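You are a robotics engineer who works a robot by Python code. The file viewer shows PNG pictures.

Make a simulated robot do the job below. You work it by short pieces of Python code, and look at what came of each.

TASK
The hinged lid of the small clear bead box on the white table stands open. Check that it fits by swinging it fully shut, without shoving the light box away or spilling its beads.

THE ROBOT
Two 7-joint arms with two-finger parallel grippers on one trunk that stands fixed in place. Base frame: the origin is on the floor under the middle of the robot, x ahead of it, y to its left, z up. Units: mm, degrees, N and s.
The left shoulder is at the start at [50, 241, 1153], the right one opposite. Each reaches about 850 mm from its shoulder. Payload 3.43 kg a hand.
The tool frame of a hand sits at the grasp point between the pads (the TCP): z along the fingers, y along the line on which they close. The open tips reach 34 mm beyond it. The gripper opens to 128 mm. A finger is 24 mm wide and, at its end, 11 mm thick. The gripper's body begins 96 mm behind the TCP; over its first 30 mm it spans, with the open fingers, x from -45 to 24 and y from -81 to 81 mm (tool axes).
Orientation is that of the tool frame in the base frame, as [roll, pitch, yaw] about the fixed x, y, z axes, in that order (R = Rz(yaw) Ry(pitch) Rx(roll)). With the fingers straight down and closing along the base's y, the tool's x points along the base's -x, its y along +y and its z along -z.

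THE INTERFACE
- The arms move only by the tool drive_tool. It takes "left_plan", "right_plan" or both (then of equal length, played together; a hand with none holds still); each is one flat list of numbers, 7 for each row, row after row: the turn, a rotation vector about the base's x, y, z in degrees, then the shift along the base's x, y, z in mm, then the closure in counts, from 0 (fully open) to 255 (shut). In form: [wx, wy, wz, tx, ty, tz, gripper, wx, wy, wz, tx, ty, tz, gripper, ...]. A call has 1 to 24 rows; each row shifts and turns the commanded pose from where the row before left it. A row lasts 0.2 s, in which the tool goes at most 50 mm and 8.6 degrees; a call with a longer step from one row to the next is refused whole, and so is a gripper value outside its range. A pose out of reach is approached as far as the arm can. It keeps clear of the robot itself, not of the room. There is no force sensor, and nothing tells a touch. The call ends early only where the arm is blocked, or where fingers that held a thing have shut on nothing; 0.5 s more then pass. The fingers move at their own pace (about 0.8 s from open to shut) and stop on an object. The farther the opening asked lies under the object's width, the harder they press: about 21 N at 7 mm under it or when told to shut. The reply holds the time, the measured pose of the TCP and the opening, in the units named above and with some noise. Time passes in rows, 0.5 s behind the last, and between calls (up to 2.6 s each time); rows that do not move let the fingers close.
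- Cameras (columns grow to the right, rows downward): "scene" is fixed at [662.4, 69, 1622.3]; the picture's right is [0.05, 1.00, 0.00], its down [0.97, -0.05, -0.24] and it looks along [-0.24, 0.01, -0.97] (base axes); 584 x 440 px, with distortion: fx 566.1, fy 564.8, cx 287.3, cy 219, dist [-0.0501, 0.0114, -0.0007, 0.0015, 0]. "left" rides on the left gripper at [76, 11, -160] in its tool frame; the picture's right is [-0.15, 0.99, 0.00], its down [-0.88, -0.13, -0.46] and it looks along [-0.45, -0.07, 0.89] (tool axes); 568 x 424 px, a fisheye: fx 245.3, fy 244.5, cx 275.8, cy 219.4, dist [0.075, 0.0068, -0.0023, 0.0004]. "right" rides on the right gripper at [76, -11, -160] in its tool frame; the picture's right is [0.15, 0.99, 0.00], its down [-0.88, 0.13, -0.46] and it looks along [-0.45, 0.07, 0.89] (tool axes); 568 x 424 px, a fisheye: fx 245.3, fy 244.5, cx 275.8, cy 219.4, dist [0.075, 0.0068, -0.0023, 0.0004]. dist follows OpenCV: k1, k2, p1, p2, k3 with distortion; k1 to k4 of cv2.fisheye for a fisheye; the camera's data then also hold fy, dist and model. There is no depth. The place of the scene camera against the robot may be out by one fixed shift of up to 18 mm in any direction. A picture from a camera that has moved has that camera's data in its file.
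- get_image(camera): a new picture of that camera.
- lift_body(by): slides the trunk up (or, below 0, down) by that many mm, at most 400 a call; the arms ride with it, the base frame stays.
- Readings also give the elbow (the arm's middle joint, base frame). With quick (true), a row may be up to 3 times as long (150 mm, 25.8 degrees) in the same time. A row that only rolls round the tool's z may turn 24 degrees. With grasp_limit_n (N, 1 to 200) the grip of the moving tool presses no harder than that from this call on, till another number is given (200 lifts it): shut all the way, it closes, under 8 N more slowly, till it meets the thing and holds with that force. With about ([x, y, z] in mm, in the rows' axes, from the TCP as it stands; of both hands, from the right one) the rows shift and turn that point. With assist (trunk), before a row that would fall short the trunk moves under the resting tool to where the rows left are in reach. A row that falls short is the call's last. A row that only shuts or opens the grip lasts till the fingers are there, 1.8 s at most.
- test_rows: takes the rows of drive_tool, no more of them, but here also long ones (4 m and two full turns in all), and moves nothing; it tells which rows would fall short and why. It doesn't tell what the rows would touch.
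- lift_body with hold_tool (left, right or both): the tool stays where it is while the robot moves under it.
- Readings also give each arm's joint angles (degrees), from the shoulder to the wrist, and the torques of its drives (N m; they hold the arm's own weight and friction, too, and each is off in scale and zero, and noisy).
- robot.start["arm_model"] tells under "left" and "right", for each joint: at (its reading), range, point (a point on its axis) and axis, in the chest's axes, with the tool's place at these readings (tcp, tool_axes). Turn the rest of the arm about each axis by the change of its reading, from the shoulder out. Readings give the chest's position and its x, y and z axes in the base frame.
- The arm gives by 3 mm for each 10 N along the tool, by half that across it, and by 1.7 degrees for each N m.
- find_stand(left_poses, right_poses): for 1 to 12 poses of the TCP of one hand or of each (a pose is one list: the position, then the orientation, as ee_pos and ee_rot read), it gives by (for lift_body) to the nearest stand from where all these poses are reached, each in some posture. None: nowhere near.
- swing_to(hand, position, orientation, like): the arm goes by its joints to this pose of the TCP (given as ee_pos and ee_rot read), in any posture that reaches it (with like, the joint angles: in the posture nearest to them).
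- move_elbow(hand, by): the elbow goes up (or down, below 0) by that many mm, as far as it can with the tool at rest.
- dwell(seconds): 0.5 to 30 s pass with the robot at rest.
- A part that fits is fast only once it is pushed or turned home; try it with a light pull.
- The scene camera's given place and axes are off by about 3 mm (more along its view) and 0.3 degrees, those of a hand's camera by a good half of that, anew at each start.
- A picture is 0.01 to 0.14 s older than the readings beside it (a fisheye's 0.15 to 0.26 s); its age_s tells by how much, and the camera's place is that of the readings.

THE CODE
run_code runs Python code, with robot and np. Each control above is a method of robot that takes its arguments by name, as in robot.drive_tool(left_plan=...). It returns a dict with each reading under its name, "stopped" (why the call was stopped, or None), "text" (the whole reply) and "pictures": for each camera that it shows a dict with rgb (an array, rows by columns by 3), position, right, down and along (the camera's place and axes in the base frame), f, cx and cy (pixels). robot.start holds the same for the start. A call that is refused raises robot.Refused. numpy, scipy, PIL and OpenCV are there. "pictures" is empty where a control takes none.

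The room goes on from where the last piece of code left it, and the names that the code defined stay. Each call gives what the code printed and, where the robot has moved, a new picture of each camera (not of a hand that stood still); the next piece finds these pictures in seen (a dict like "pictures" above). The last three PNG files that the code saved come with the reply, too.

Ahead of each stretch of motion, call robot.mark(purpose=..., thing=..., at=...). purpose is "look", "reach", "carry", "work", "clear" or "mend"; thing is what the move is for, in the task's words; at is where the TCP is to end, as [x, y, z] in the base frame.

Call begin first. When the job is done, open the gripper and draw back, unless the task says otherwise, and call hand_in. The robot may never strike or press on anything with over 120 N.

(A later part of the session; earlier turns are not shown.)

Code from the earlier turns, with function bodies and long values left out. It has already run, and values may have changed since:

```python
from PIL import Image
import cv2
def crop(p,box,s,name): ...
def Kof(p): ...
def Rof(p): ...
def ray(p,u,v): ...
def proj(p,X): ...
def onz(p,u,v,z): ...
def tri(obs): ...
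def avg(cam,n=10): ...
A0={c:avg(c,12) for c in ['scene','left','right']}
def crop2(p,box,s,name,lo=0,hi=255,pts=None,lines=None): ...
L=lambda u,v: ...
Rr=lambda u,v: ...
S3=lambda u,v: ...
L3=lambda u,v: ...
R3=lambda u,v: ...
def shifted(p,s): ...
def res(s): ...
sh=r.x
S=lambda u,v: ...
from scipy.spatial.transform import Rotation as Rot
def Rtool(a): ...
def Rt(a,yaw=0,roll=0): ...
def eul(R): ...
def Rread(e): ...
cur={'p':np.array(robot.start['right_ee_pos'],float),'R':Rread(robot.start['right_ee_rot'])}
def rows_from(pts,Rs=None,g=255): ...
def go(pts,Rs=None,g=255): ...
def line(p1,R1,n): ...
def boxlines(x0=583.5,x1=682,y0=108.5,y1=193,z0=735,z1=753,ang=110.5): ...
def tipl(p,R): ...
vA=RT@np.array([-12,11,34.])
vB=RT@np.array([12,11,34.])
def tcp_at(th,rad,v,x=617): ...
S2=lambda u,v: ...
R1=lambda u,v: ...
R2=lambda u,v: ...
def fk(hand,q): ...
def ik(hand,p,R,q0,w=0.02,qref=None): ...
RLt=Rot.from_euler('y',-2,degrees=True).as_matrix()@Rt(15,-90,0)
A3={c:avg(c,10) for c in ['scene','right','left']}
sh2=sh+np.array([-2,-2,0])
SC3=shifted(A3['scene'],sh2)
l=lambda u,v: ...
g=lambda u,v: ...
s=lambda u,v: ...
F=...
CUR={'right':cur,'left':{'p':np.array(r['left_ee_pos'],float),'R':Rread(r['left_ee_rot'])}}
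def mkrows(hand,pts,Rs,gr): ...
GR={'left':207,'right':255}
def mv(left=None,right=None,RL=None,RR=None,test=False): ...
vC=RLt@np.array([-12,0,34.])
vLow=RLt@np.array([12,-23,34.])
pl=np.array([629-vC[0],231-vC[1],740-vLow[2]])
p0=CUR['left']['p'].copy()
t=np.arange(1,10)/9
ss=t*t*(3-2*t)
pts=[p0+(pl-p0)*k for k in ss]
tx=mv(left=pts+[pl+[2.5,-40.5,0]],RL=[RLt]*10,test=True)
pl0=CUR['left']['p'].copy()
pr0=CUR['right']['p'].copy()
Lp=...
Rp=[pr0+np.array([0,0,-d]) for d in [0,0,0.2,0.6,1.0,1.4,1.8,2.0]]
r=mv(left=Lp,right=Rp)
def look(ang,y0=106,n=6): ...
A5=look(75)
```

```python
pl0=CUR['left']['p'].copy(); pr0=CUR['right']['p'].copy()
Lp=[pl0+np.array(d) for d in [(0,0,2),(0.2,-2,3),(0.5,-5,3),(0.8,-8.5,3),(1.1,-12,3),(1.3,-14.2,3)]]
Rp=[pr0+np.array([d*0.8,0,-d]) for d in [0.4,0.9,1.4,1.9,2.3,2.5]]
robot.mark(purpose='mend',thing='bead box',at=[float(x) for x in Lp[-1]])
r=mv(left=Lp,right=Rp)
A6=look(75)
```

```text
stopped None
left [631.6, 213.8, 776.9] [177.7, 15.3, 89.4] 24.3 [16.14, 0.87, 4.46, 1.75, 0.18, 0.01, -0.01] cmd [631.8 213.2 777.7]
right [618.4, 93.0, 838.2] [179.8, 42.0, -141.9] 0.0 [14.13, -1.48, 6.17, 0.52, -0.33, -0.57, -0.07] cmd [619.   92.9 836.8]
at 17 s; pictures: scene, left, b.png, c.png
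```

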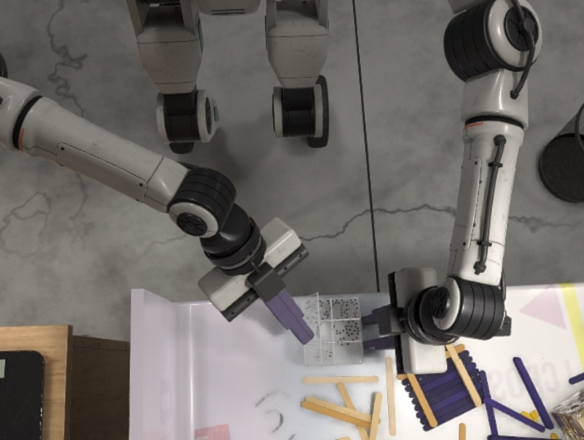

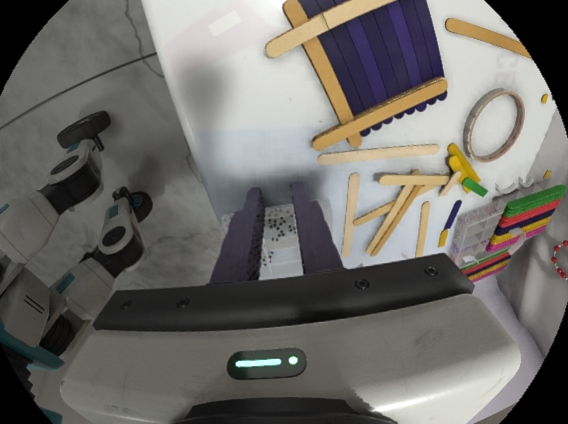

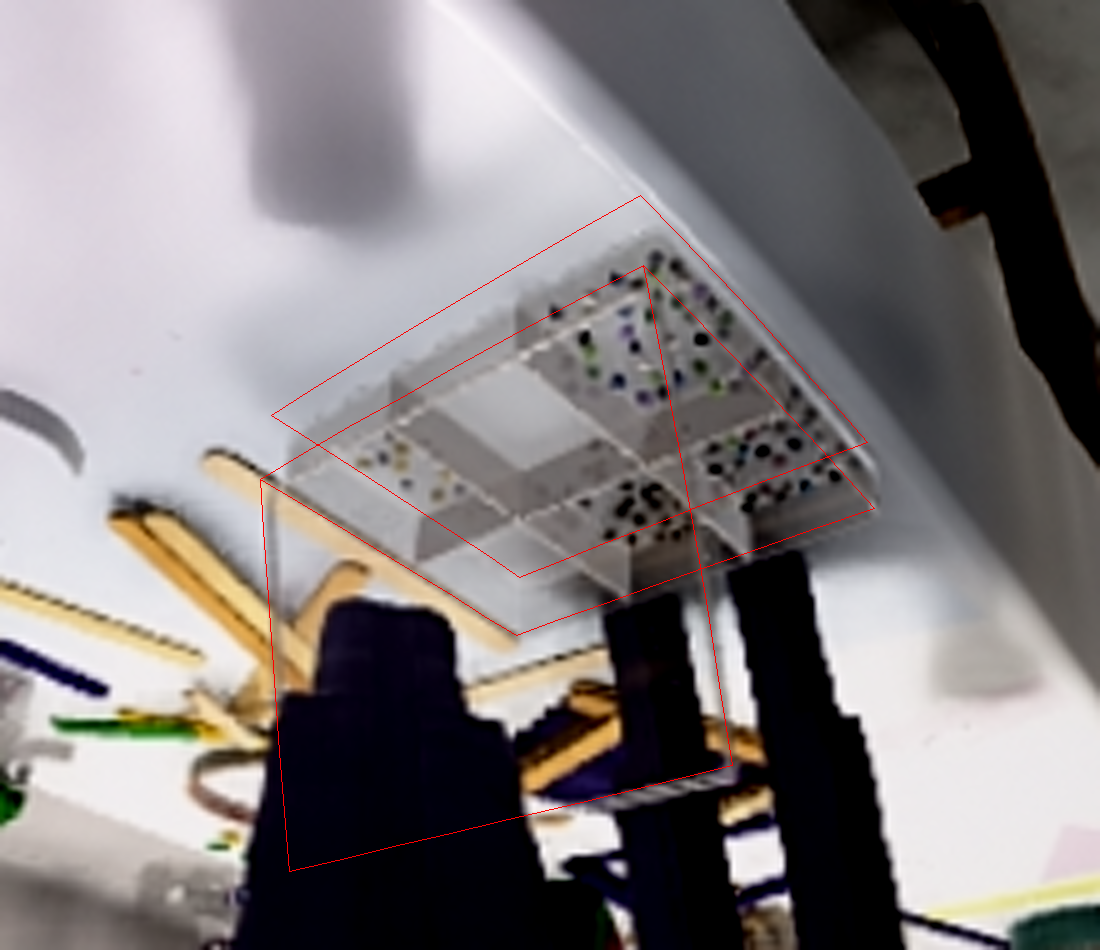

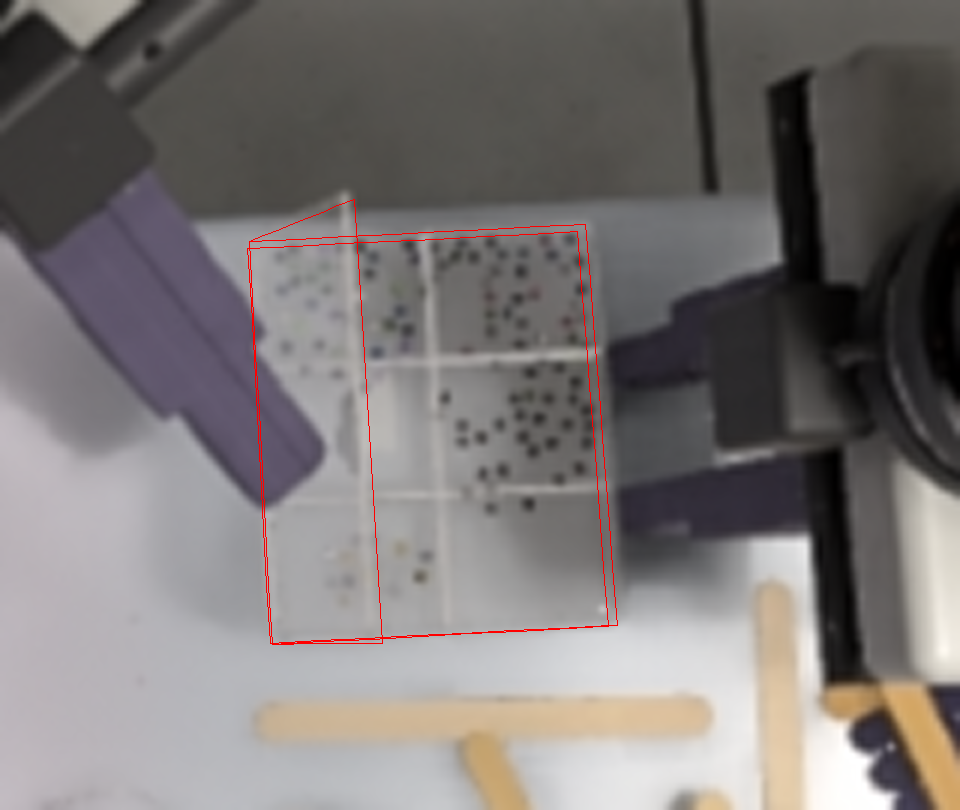

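```python
g=lambda u,v,A=A6:(A['right'],200+u/5-.5,60+v/5-.5)
s=lambda u,v,A=A6:(shifted(A['scene'],sh2),260+u/6-.5,260+v/6-.5)
for k,a,b in [('cross near',(648,467),(432,361)),('cross far',(522,518),(442,494)),('+y near',(750,560),(600,353)),('+y far',(630,598),(607,488)),('hinge far',(395,418),(275,499)),('lid corner',(738,775),(345,190))]:
    print(k,tri([g(*a),s(*b)]))
for k,a,b in [('cross near',(684,508),(502,352)),('cross far',(562,545),(510,485)),('+y near',(783,587),(668,345)),('+y far',(665,622),(680,481)),('hinge far',(447,455),(343,489)),('lid corner',(712,765),(325,186))]:
    print('A5',k,tri([g(*a,A5),s(*b,A5)]))
crop2(A6['right'],(235,85,395,235),6,'b.png',100,240)
```

```text
cross near (array([612.86548861, 150.30384787, 754.99162249]), [np.float64(1.0), np.float64(1.0)])
cross far (array([645.65037681, 150.51068169, 754.13520728]), [np.float64(0.8), np.float64(0.8)])
+y near (array([613.36709525, 191.82023649, 755.02140322]), [np.float64(0.6), np.float64(0.6)])
+y far (array([646.18582613, 191.26527624, 754.1210798 ]), [np.float64(0.9), np.float64(0.9)])
hinge far (array([644.54488907, 109.76001669, 752.98524087]), [np.float64(1.2), np.float64(1.2)])
lid corner (array([579.5786684 , 126.00462689, 838.23525073]), [np.float64(0.2), np.float64(0.2)])
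A5 cross near (array([612.17291408, 167.2565457 , 756.0896641 ]), [np.float64(0.3), np.float64(0.3)])
A5 cross far (array([644.70908096, 167.09956469, 753.18469641]), [np.float64(0.2), np.float64(0.2)])
A5 +y near (array([612.12809308, 209.02723452, 754.38561555]), [np.float64(0.7), np.float64(0.7)])
A5 +y far (array([645.5984995 , 209.39268065, 753.01811157]), [np.float64(0.6), np.float64(0.6)])
A5 hinge far (array([643.20560575, 126.30748545, 753.07427866]), [np.float64(0.8), np.float64(0.8)])
A5 lid corner (array([578.68439682, 121.40689347, 839.41141078]), [np.float64(0.1), np.float64(0.1)])
at 17 s; pictures: b.png
```

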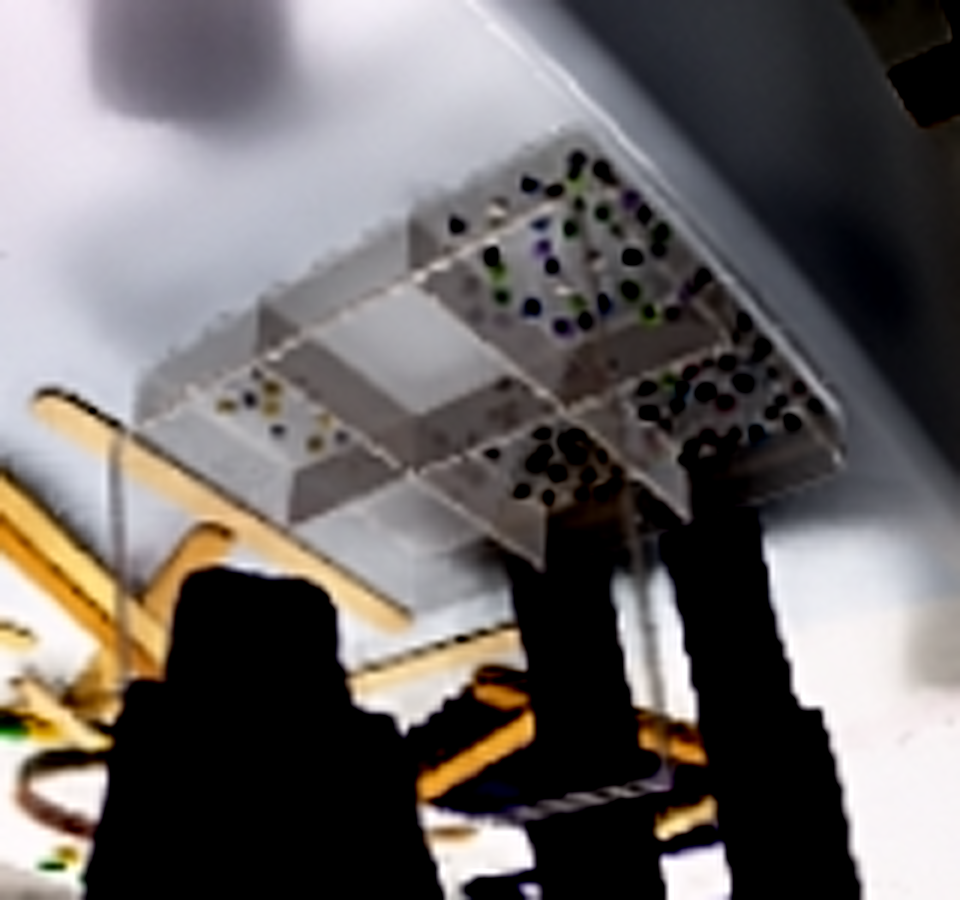

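```python
H=np.array([107.5,755.5]);TH=1.0
arc=[tcp_at(th,rr,vA,620) for th,rr in [(75,65.5),(70,65.5),(65,65.3),(60,65.1),(55,65)]]
arc+=[tcp_at(th,rr,vB,x) for th,rr,x in [(48,45.5,620.5),(41,45.5,621),(34,45.5,621.5),(27,46.5,622),(21,49,622),(16,52,622),(12,54,622)]]
print(CUR['right']['p'],np.round(arc,1))
tx=mv(right=arc+[tcp_at(-2,54,vB,622)],test=True);print(tx)
if 'every row' in tx:
    robot.mark(purpose='work',thing='lid of the bead box',at=[float(x) for x in arc[-1]])
    r=mv(right=arc)
    def look(ang,y0=107.5,n=6,lines=True):
        A={c:avg(c,n) for c in ['scene','right','left']}
        bl=boxlines(580.5,679,y0,y0+84.5,739.5,755.5,ang)
        crop2(A['right'],(170,80,400,260),5,'a.png',40,240)
        crop2(A['right'],(170,80,400,260),5,'b.png',40,240,lines=bl)
        crop2(shifted(A['scene'],sh2),(260,260,420,395),6,'c.png',lines=bl)
        return A
    A7=look(12)
```

```text
[619.          92.90448689 836.84390728] [[620.   95.3 836.3]
 [620.  100.8 834.6]
 [620.  106.  832.3]
 [620.  111.  829.6]
 [620.  115.8 826.6]
 [620.5 120.  823.3]
 [621.  124.  819.4]
 [621.5 127.5 815.1]
 [622.  131.3 810.8]
 [622.  135.7 807.3]
 [622.  140.  804.1]
 [622.  142.9 801. ]]
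every row is in reach
stopped None
right [621.6, 144.1, 801.2] [179.8, 42.0, -141.9] 0.0 [13.9, -2.27, 4.93, 0.73, -0.34, -0.62, -0.04] cmd [622.  142.9 801. ]
at 20 s; pictures: scene, right, a.png, b.png, c.png
```

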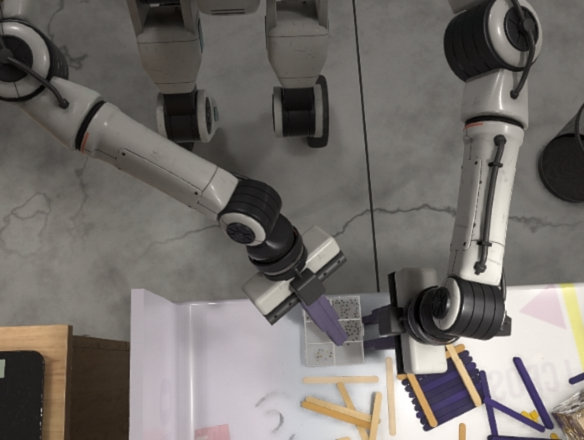

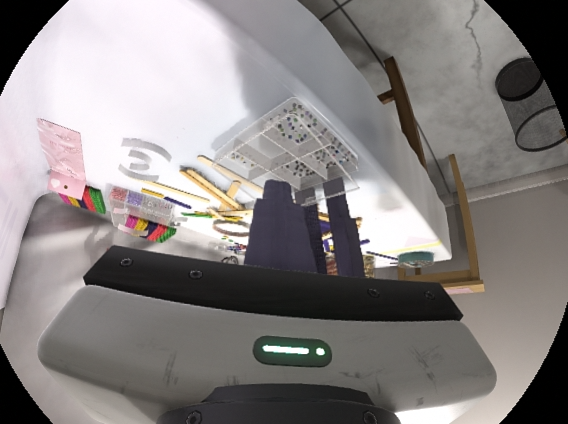

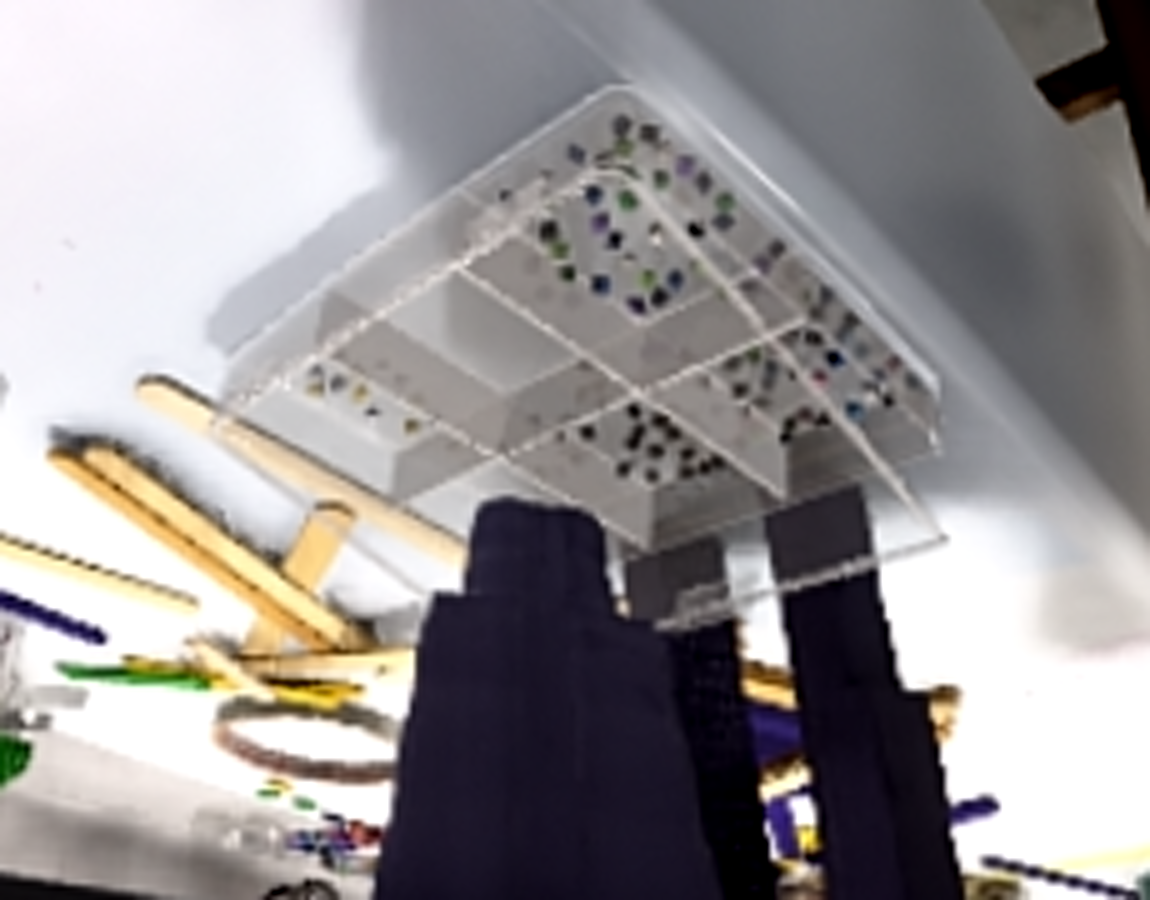

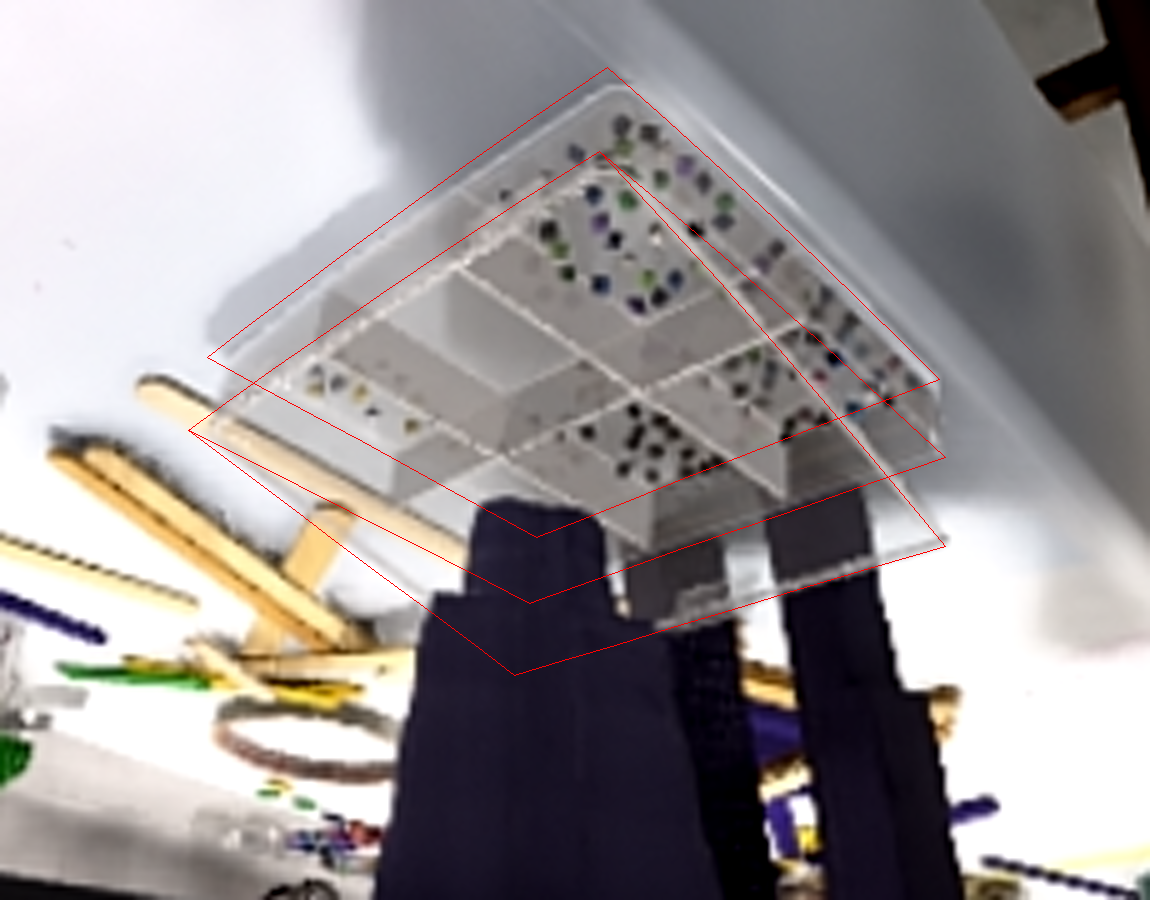

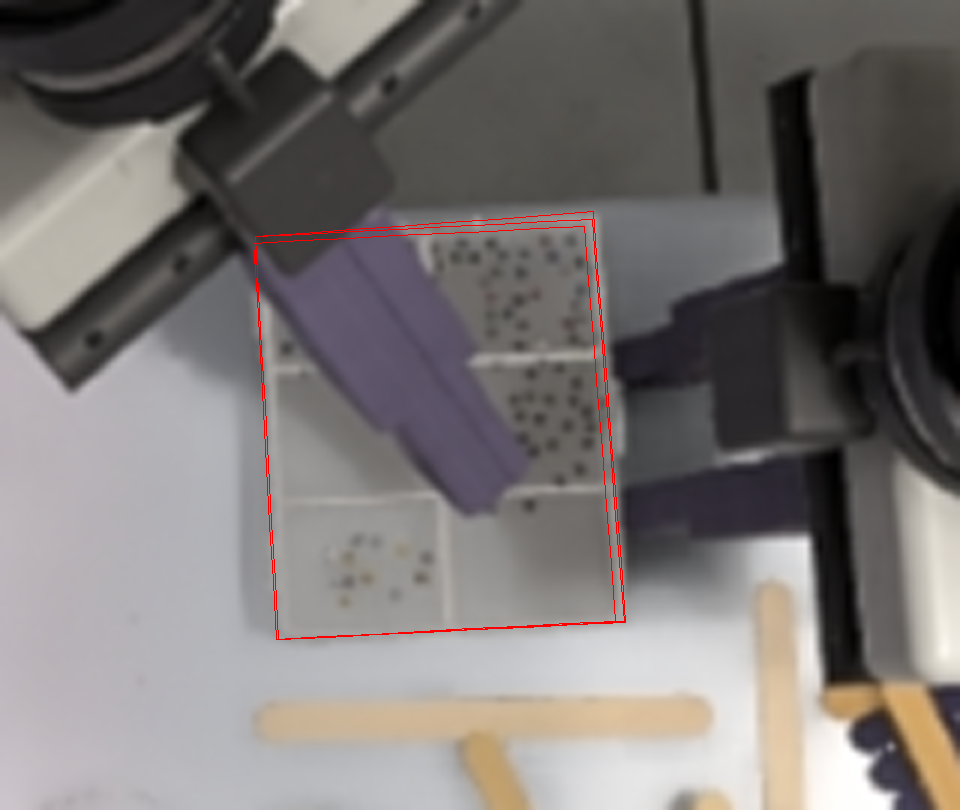

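```python
pl0=CUR['left']['p'].copy(); pr0=CUR['right']['p'].copy()
Lp=[pl0+np.array(d) for d in [(0,2,2),(0,7,6),(-1,15,14),(-2,24,25),(-3,33,37),(-4,40,47),(-4,44,53),(-4,45,55)]]
Rp=[pr0+np.array([0,dy,-dz]) for dy,dz in [(0.1,1),(0.4,3),(0.7,5.5),(0.9,8),(1,10),(1,11.5),(1,12.5),(1,13)]]
robot.mark(purpose='work',thing='lid of the bead box',at=[float(x) for x in Rp[-1]])
r=mv(left=Lp,right=Rp)
A8=look(0)
```

```text
stopped None
left [628.2, 259.2, 832.8] [177.7, 15.3, 89.4] 24.3 [16.06, 1.46, 4.9, 1.67, 0.16, -0.06, 0.02] cmd [627.8 258.2 832.7]
right [622.8, 143.5, 790.8] [179.8, 42.4, -141.8] 0.0 [11.87, -1.69, 3.42, 0.45, -0.03, -0.15, -0.06] cmd [622.  143.9 788. ]
at 22 s; pictures: scene, right, left, a.png, b.png, c.png
```

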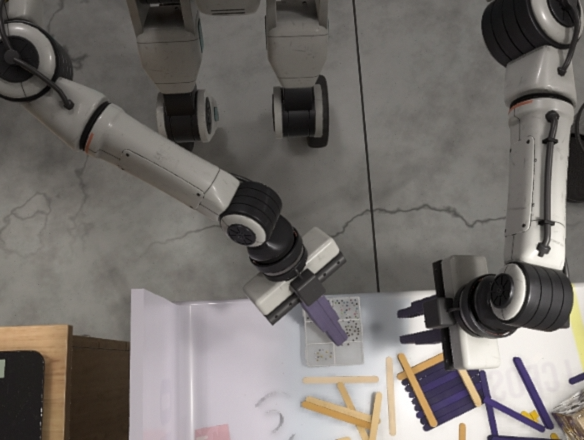

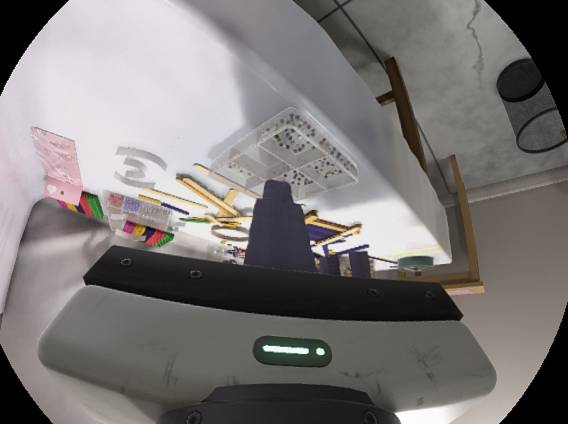

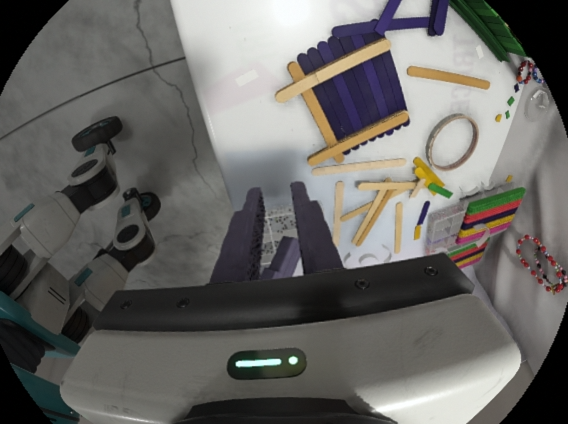

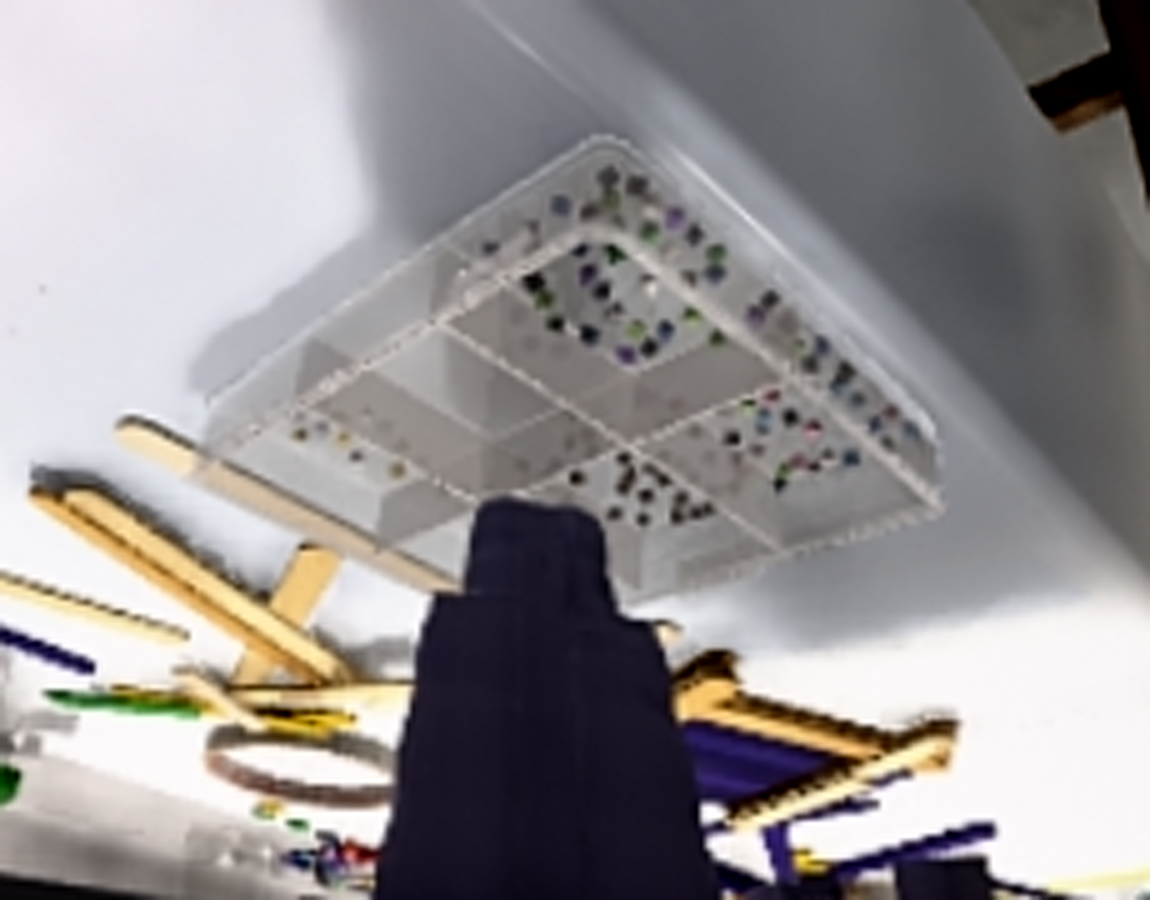

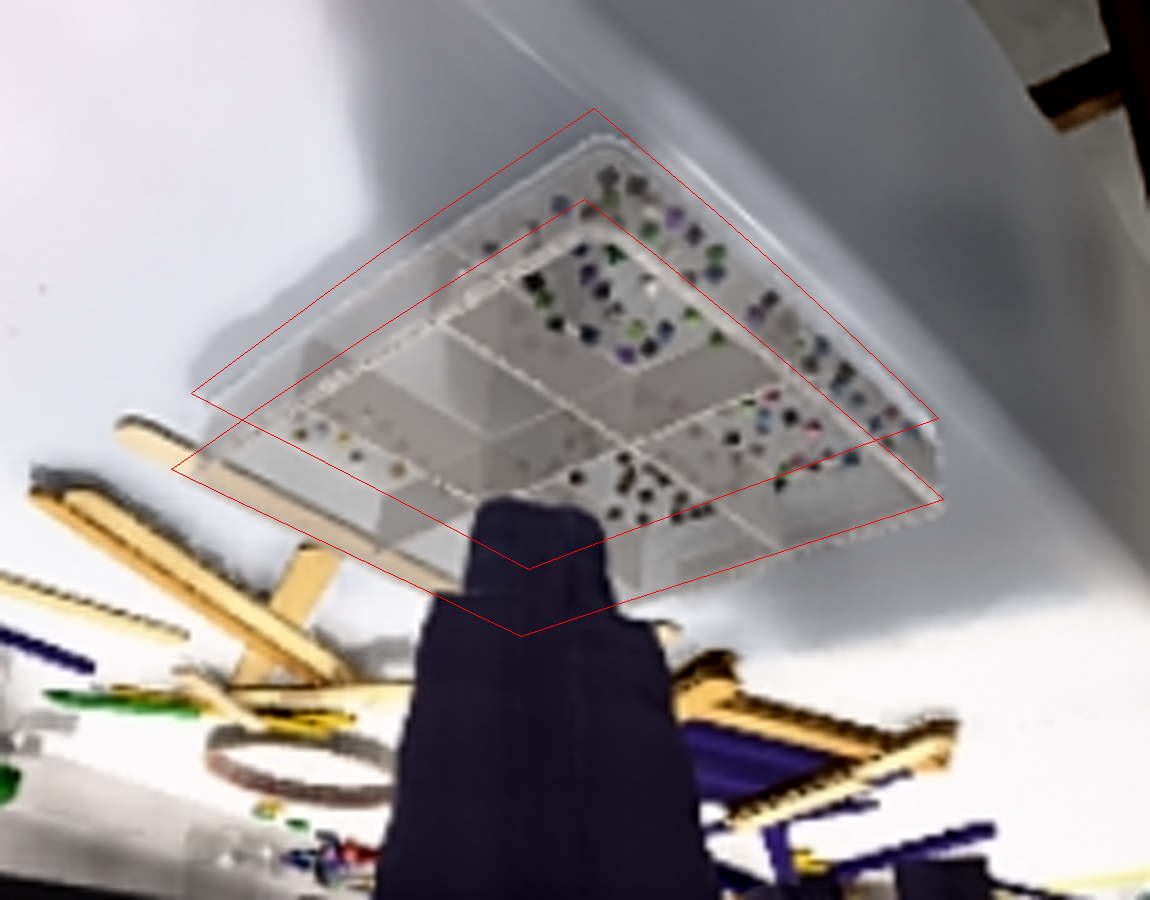

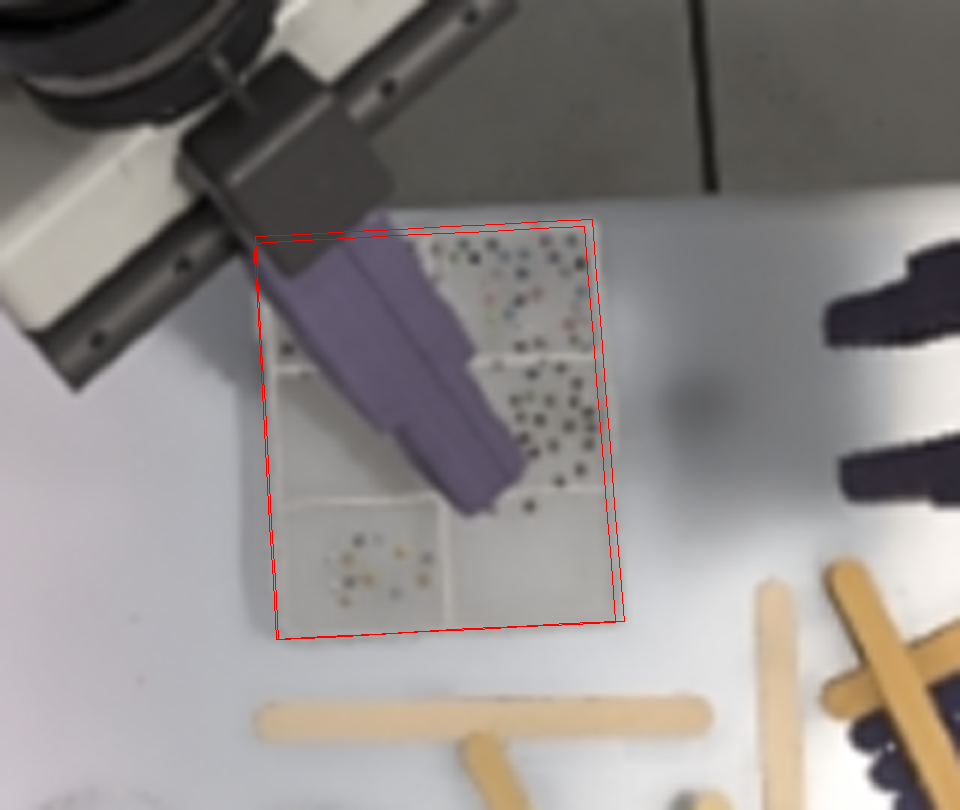

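```python
B=avg('right',14); BL=avg('left',10)
crop2(B,(275,100,370,205),11,'a.png',90,210)
crop2(BL,(245,190,315,260),13,'b.png',60,210)
crop2(A7['right'],(275,90,370,205),10,'c.png',90,210)
```

```text
at 22 s; pictures: a.png, b.png, c.png
```

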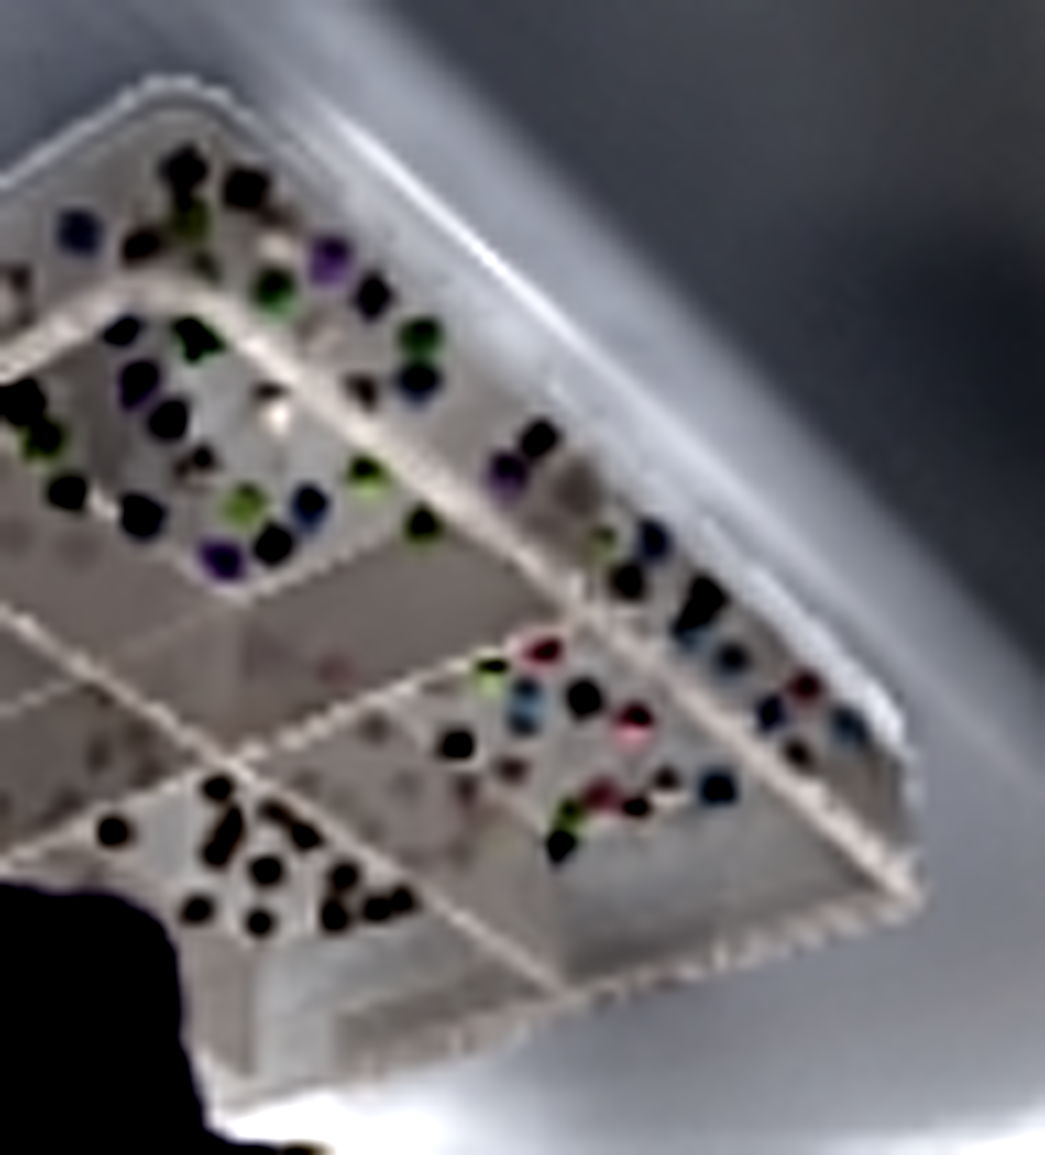

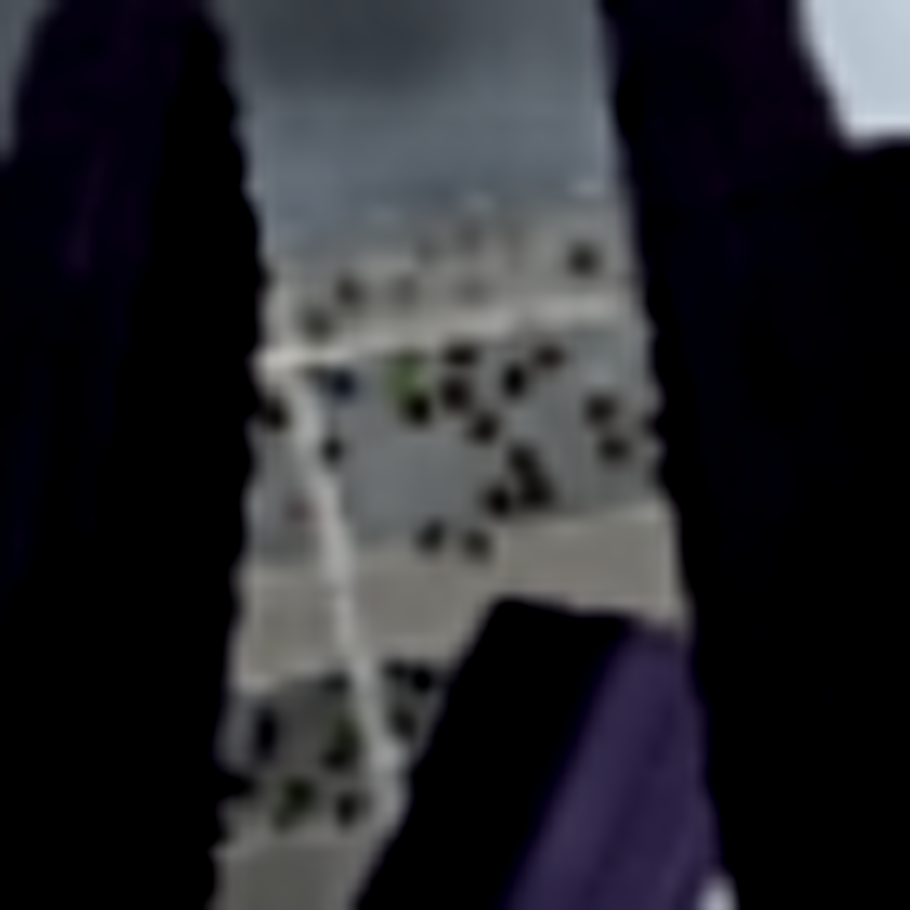

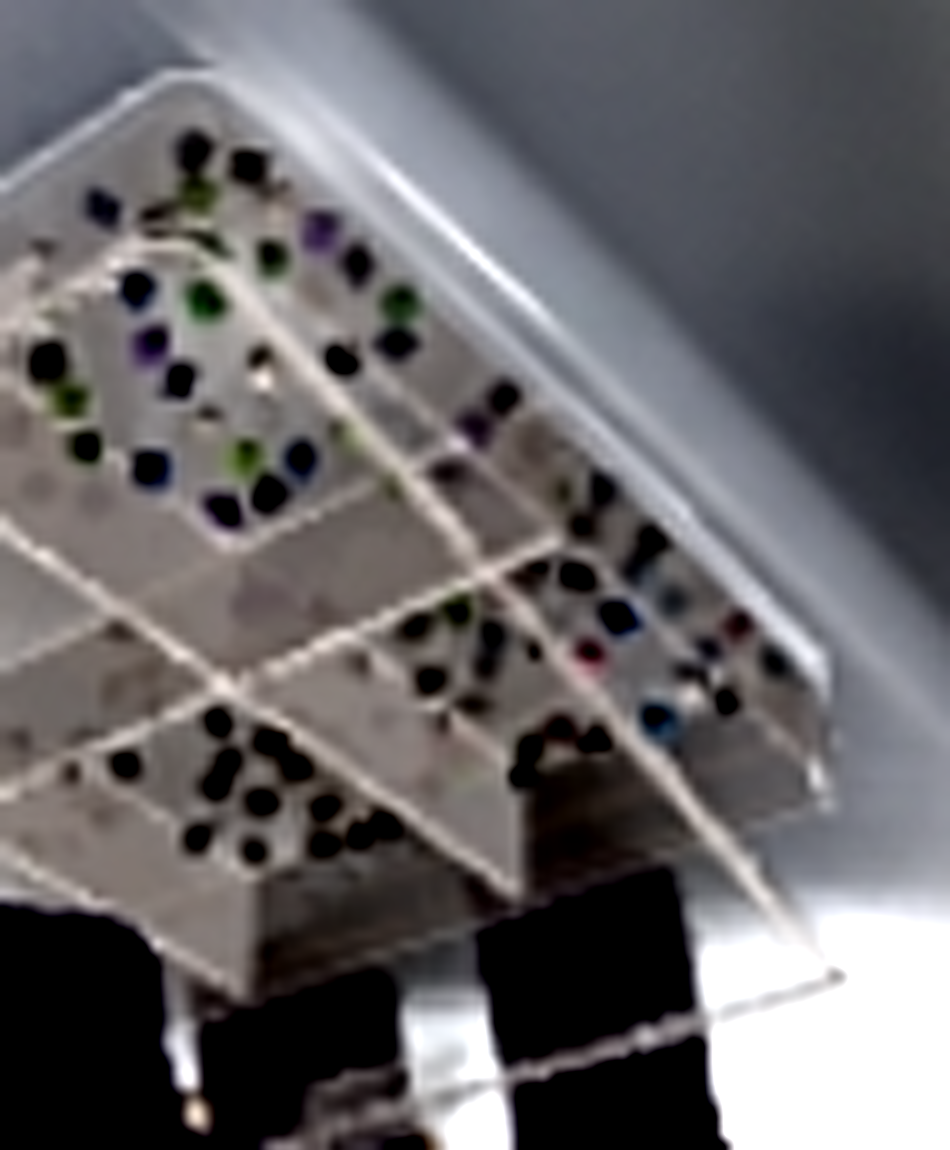

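```python
pr0=CUR['right']['p'].copy()
Rp=[pr0+np.array(d) for d in [(0,0,3),(0,0,10),(-2,-2,20),(-5,-5,29),(-7,-7,34)]]
robot.mark(purpose='clear',thing='lid of the bead box',at=[float(x) for x in Rp[-1]])
r=mv(right=Rp)
B=avg('right',12)
crop2(B,(200,70,370,200),7,'a.png',90,230)
```

```text
stopped None
right [615.6, 136.9, 823.0] [179.9, 42.2, -142.0] 0.0 [13.89, -1.88, 5.72, 0.23, -0.24, -0.55, -0.16] cmd [615.  136.9 822. ]
at 23 s; pictures: scene, right, a.png
```

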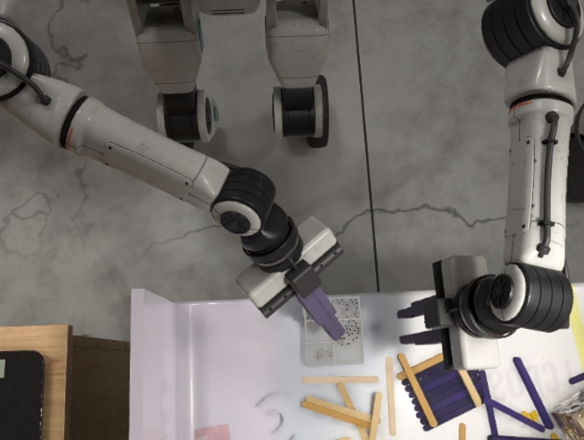

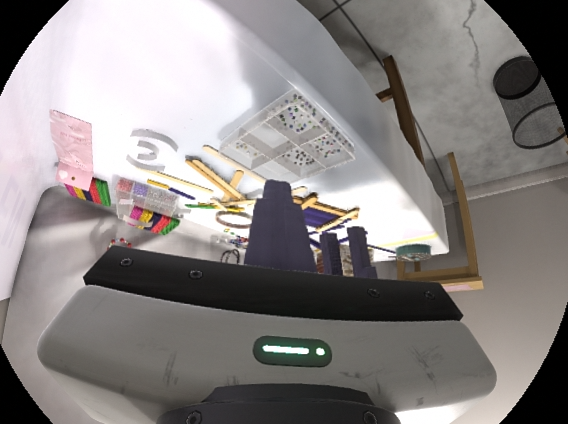

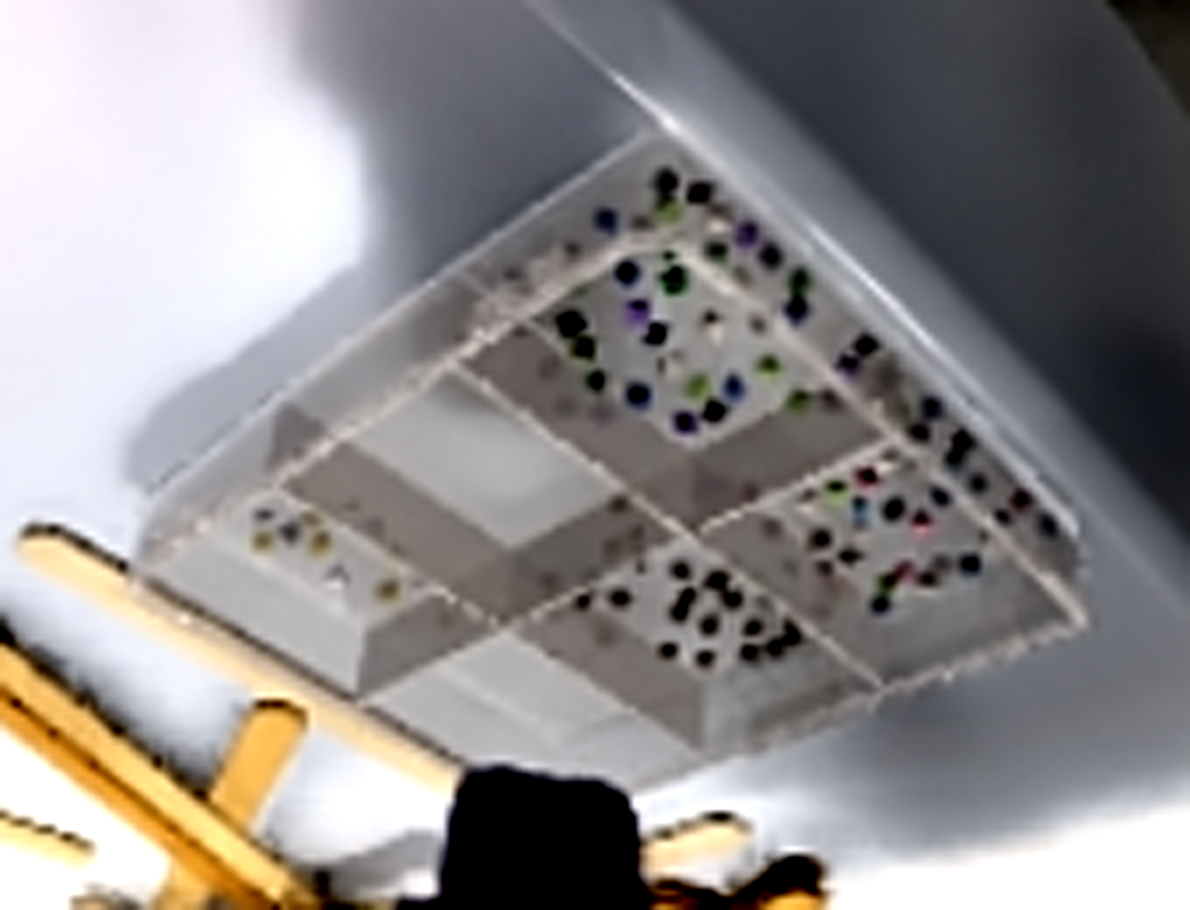

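```python
GR={'left':0,'right':0}
t=np.arange(1,8)/7;ss=t*t*(3-2*t)
Rp=[CUR['right']['p']+(np.array([545,40,925])-CUR['right']['p'])*k for k in ss]
Lp=[CUR['left']['p']+(np.array([590,310,925])-CUR['left']['p'])*k for k in ss]
tx=mv(left=Lp,right=Rp,test=True);print(tx)
if 'short' not in tx:
    robot.mark(purpose='clear',thing='bead box',at=[545,40,925])
    r=mv(left=Lp,right=Rp)
    E={c:avg(c,10) for c in ['scene','right','left']}
    a=np.hstack([A0['scene']['rgb'][280:420,270:430],E['scene']['rgb'][280:420,270:430]])
    Image.fromarray(cv2.resize(a,None,fx=5,fy=5,interpolation=cv2.INTER_CUBIC)).save('a.png')
    crop2(E['left'],(240,150,380,270),7,'b.png',60,240)
```

```text
every row is in reach
stopped None
left [589.4, 310.9, 924.5] [177.7, 15.5, 89.7] 127.5 [14.79, 1.56, 6.23, 1.17, 0.19, -0.14, -0.01] cmd [590. 310. 925.]
right [545.3, 39.8, 925.7] [-179.8, 41.9, -142.1] 128.1 [13.05, -0.79, 7.12, -0.41, -0.39, -0.38, -0.14] cmd [545.  40. 925.]
at 25 s; pictures: scene, right, left, a.png, b.png
```

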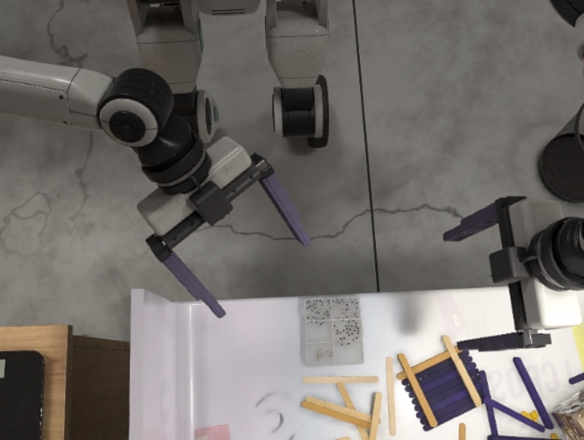

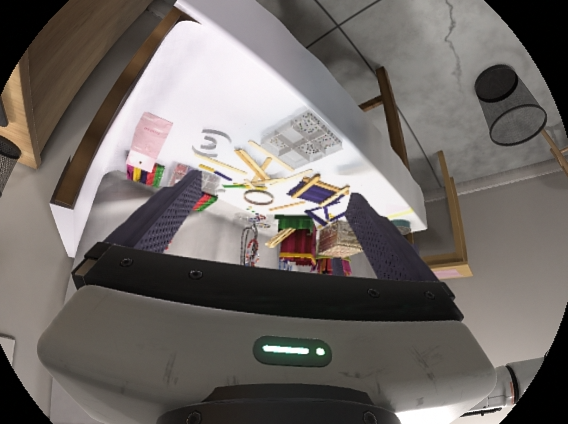

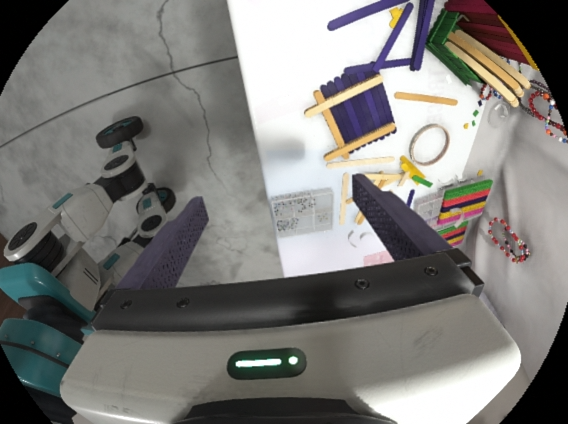

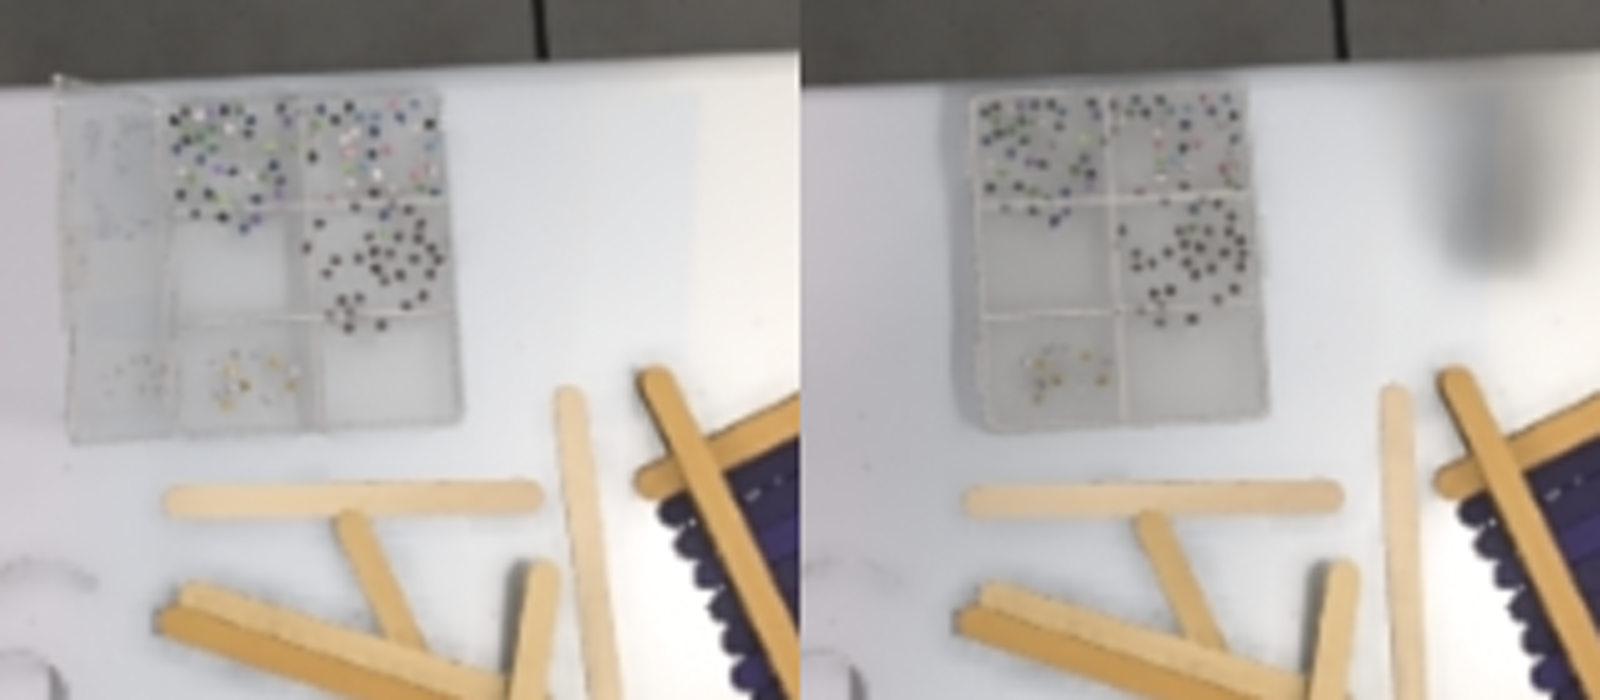

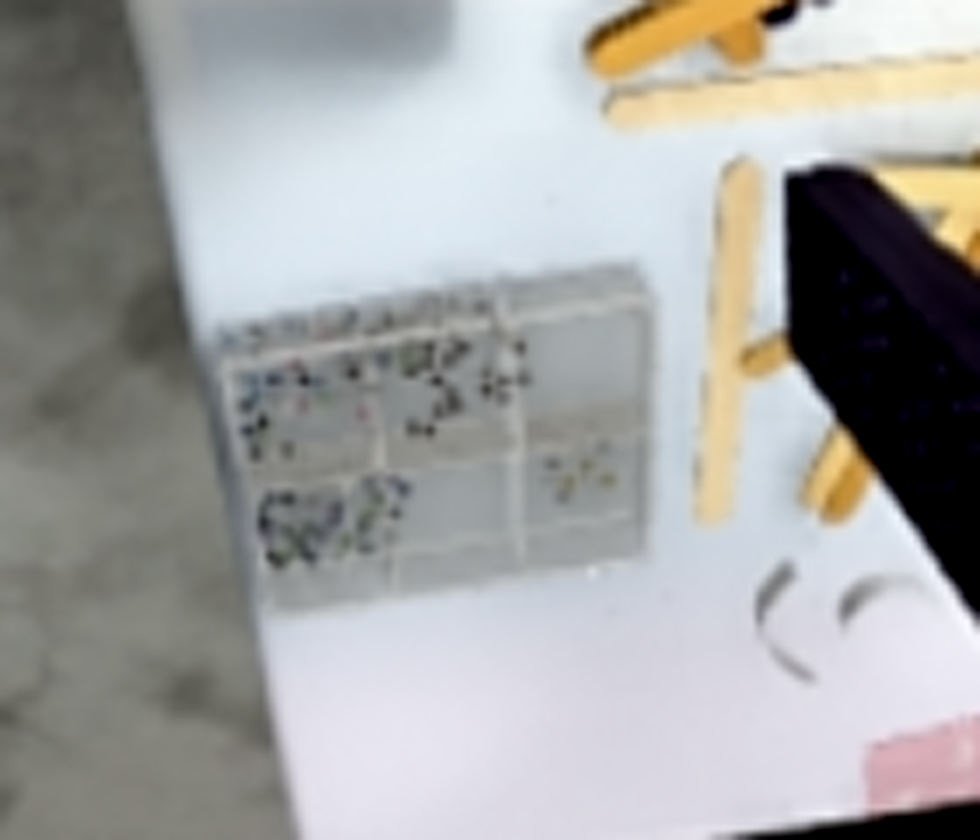

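Request:
hand_in()

```text
Handed in.
```

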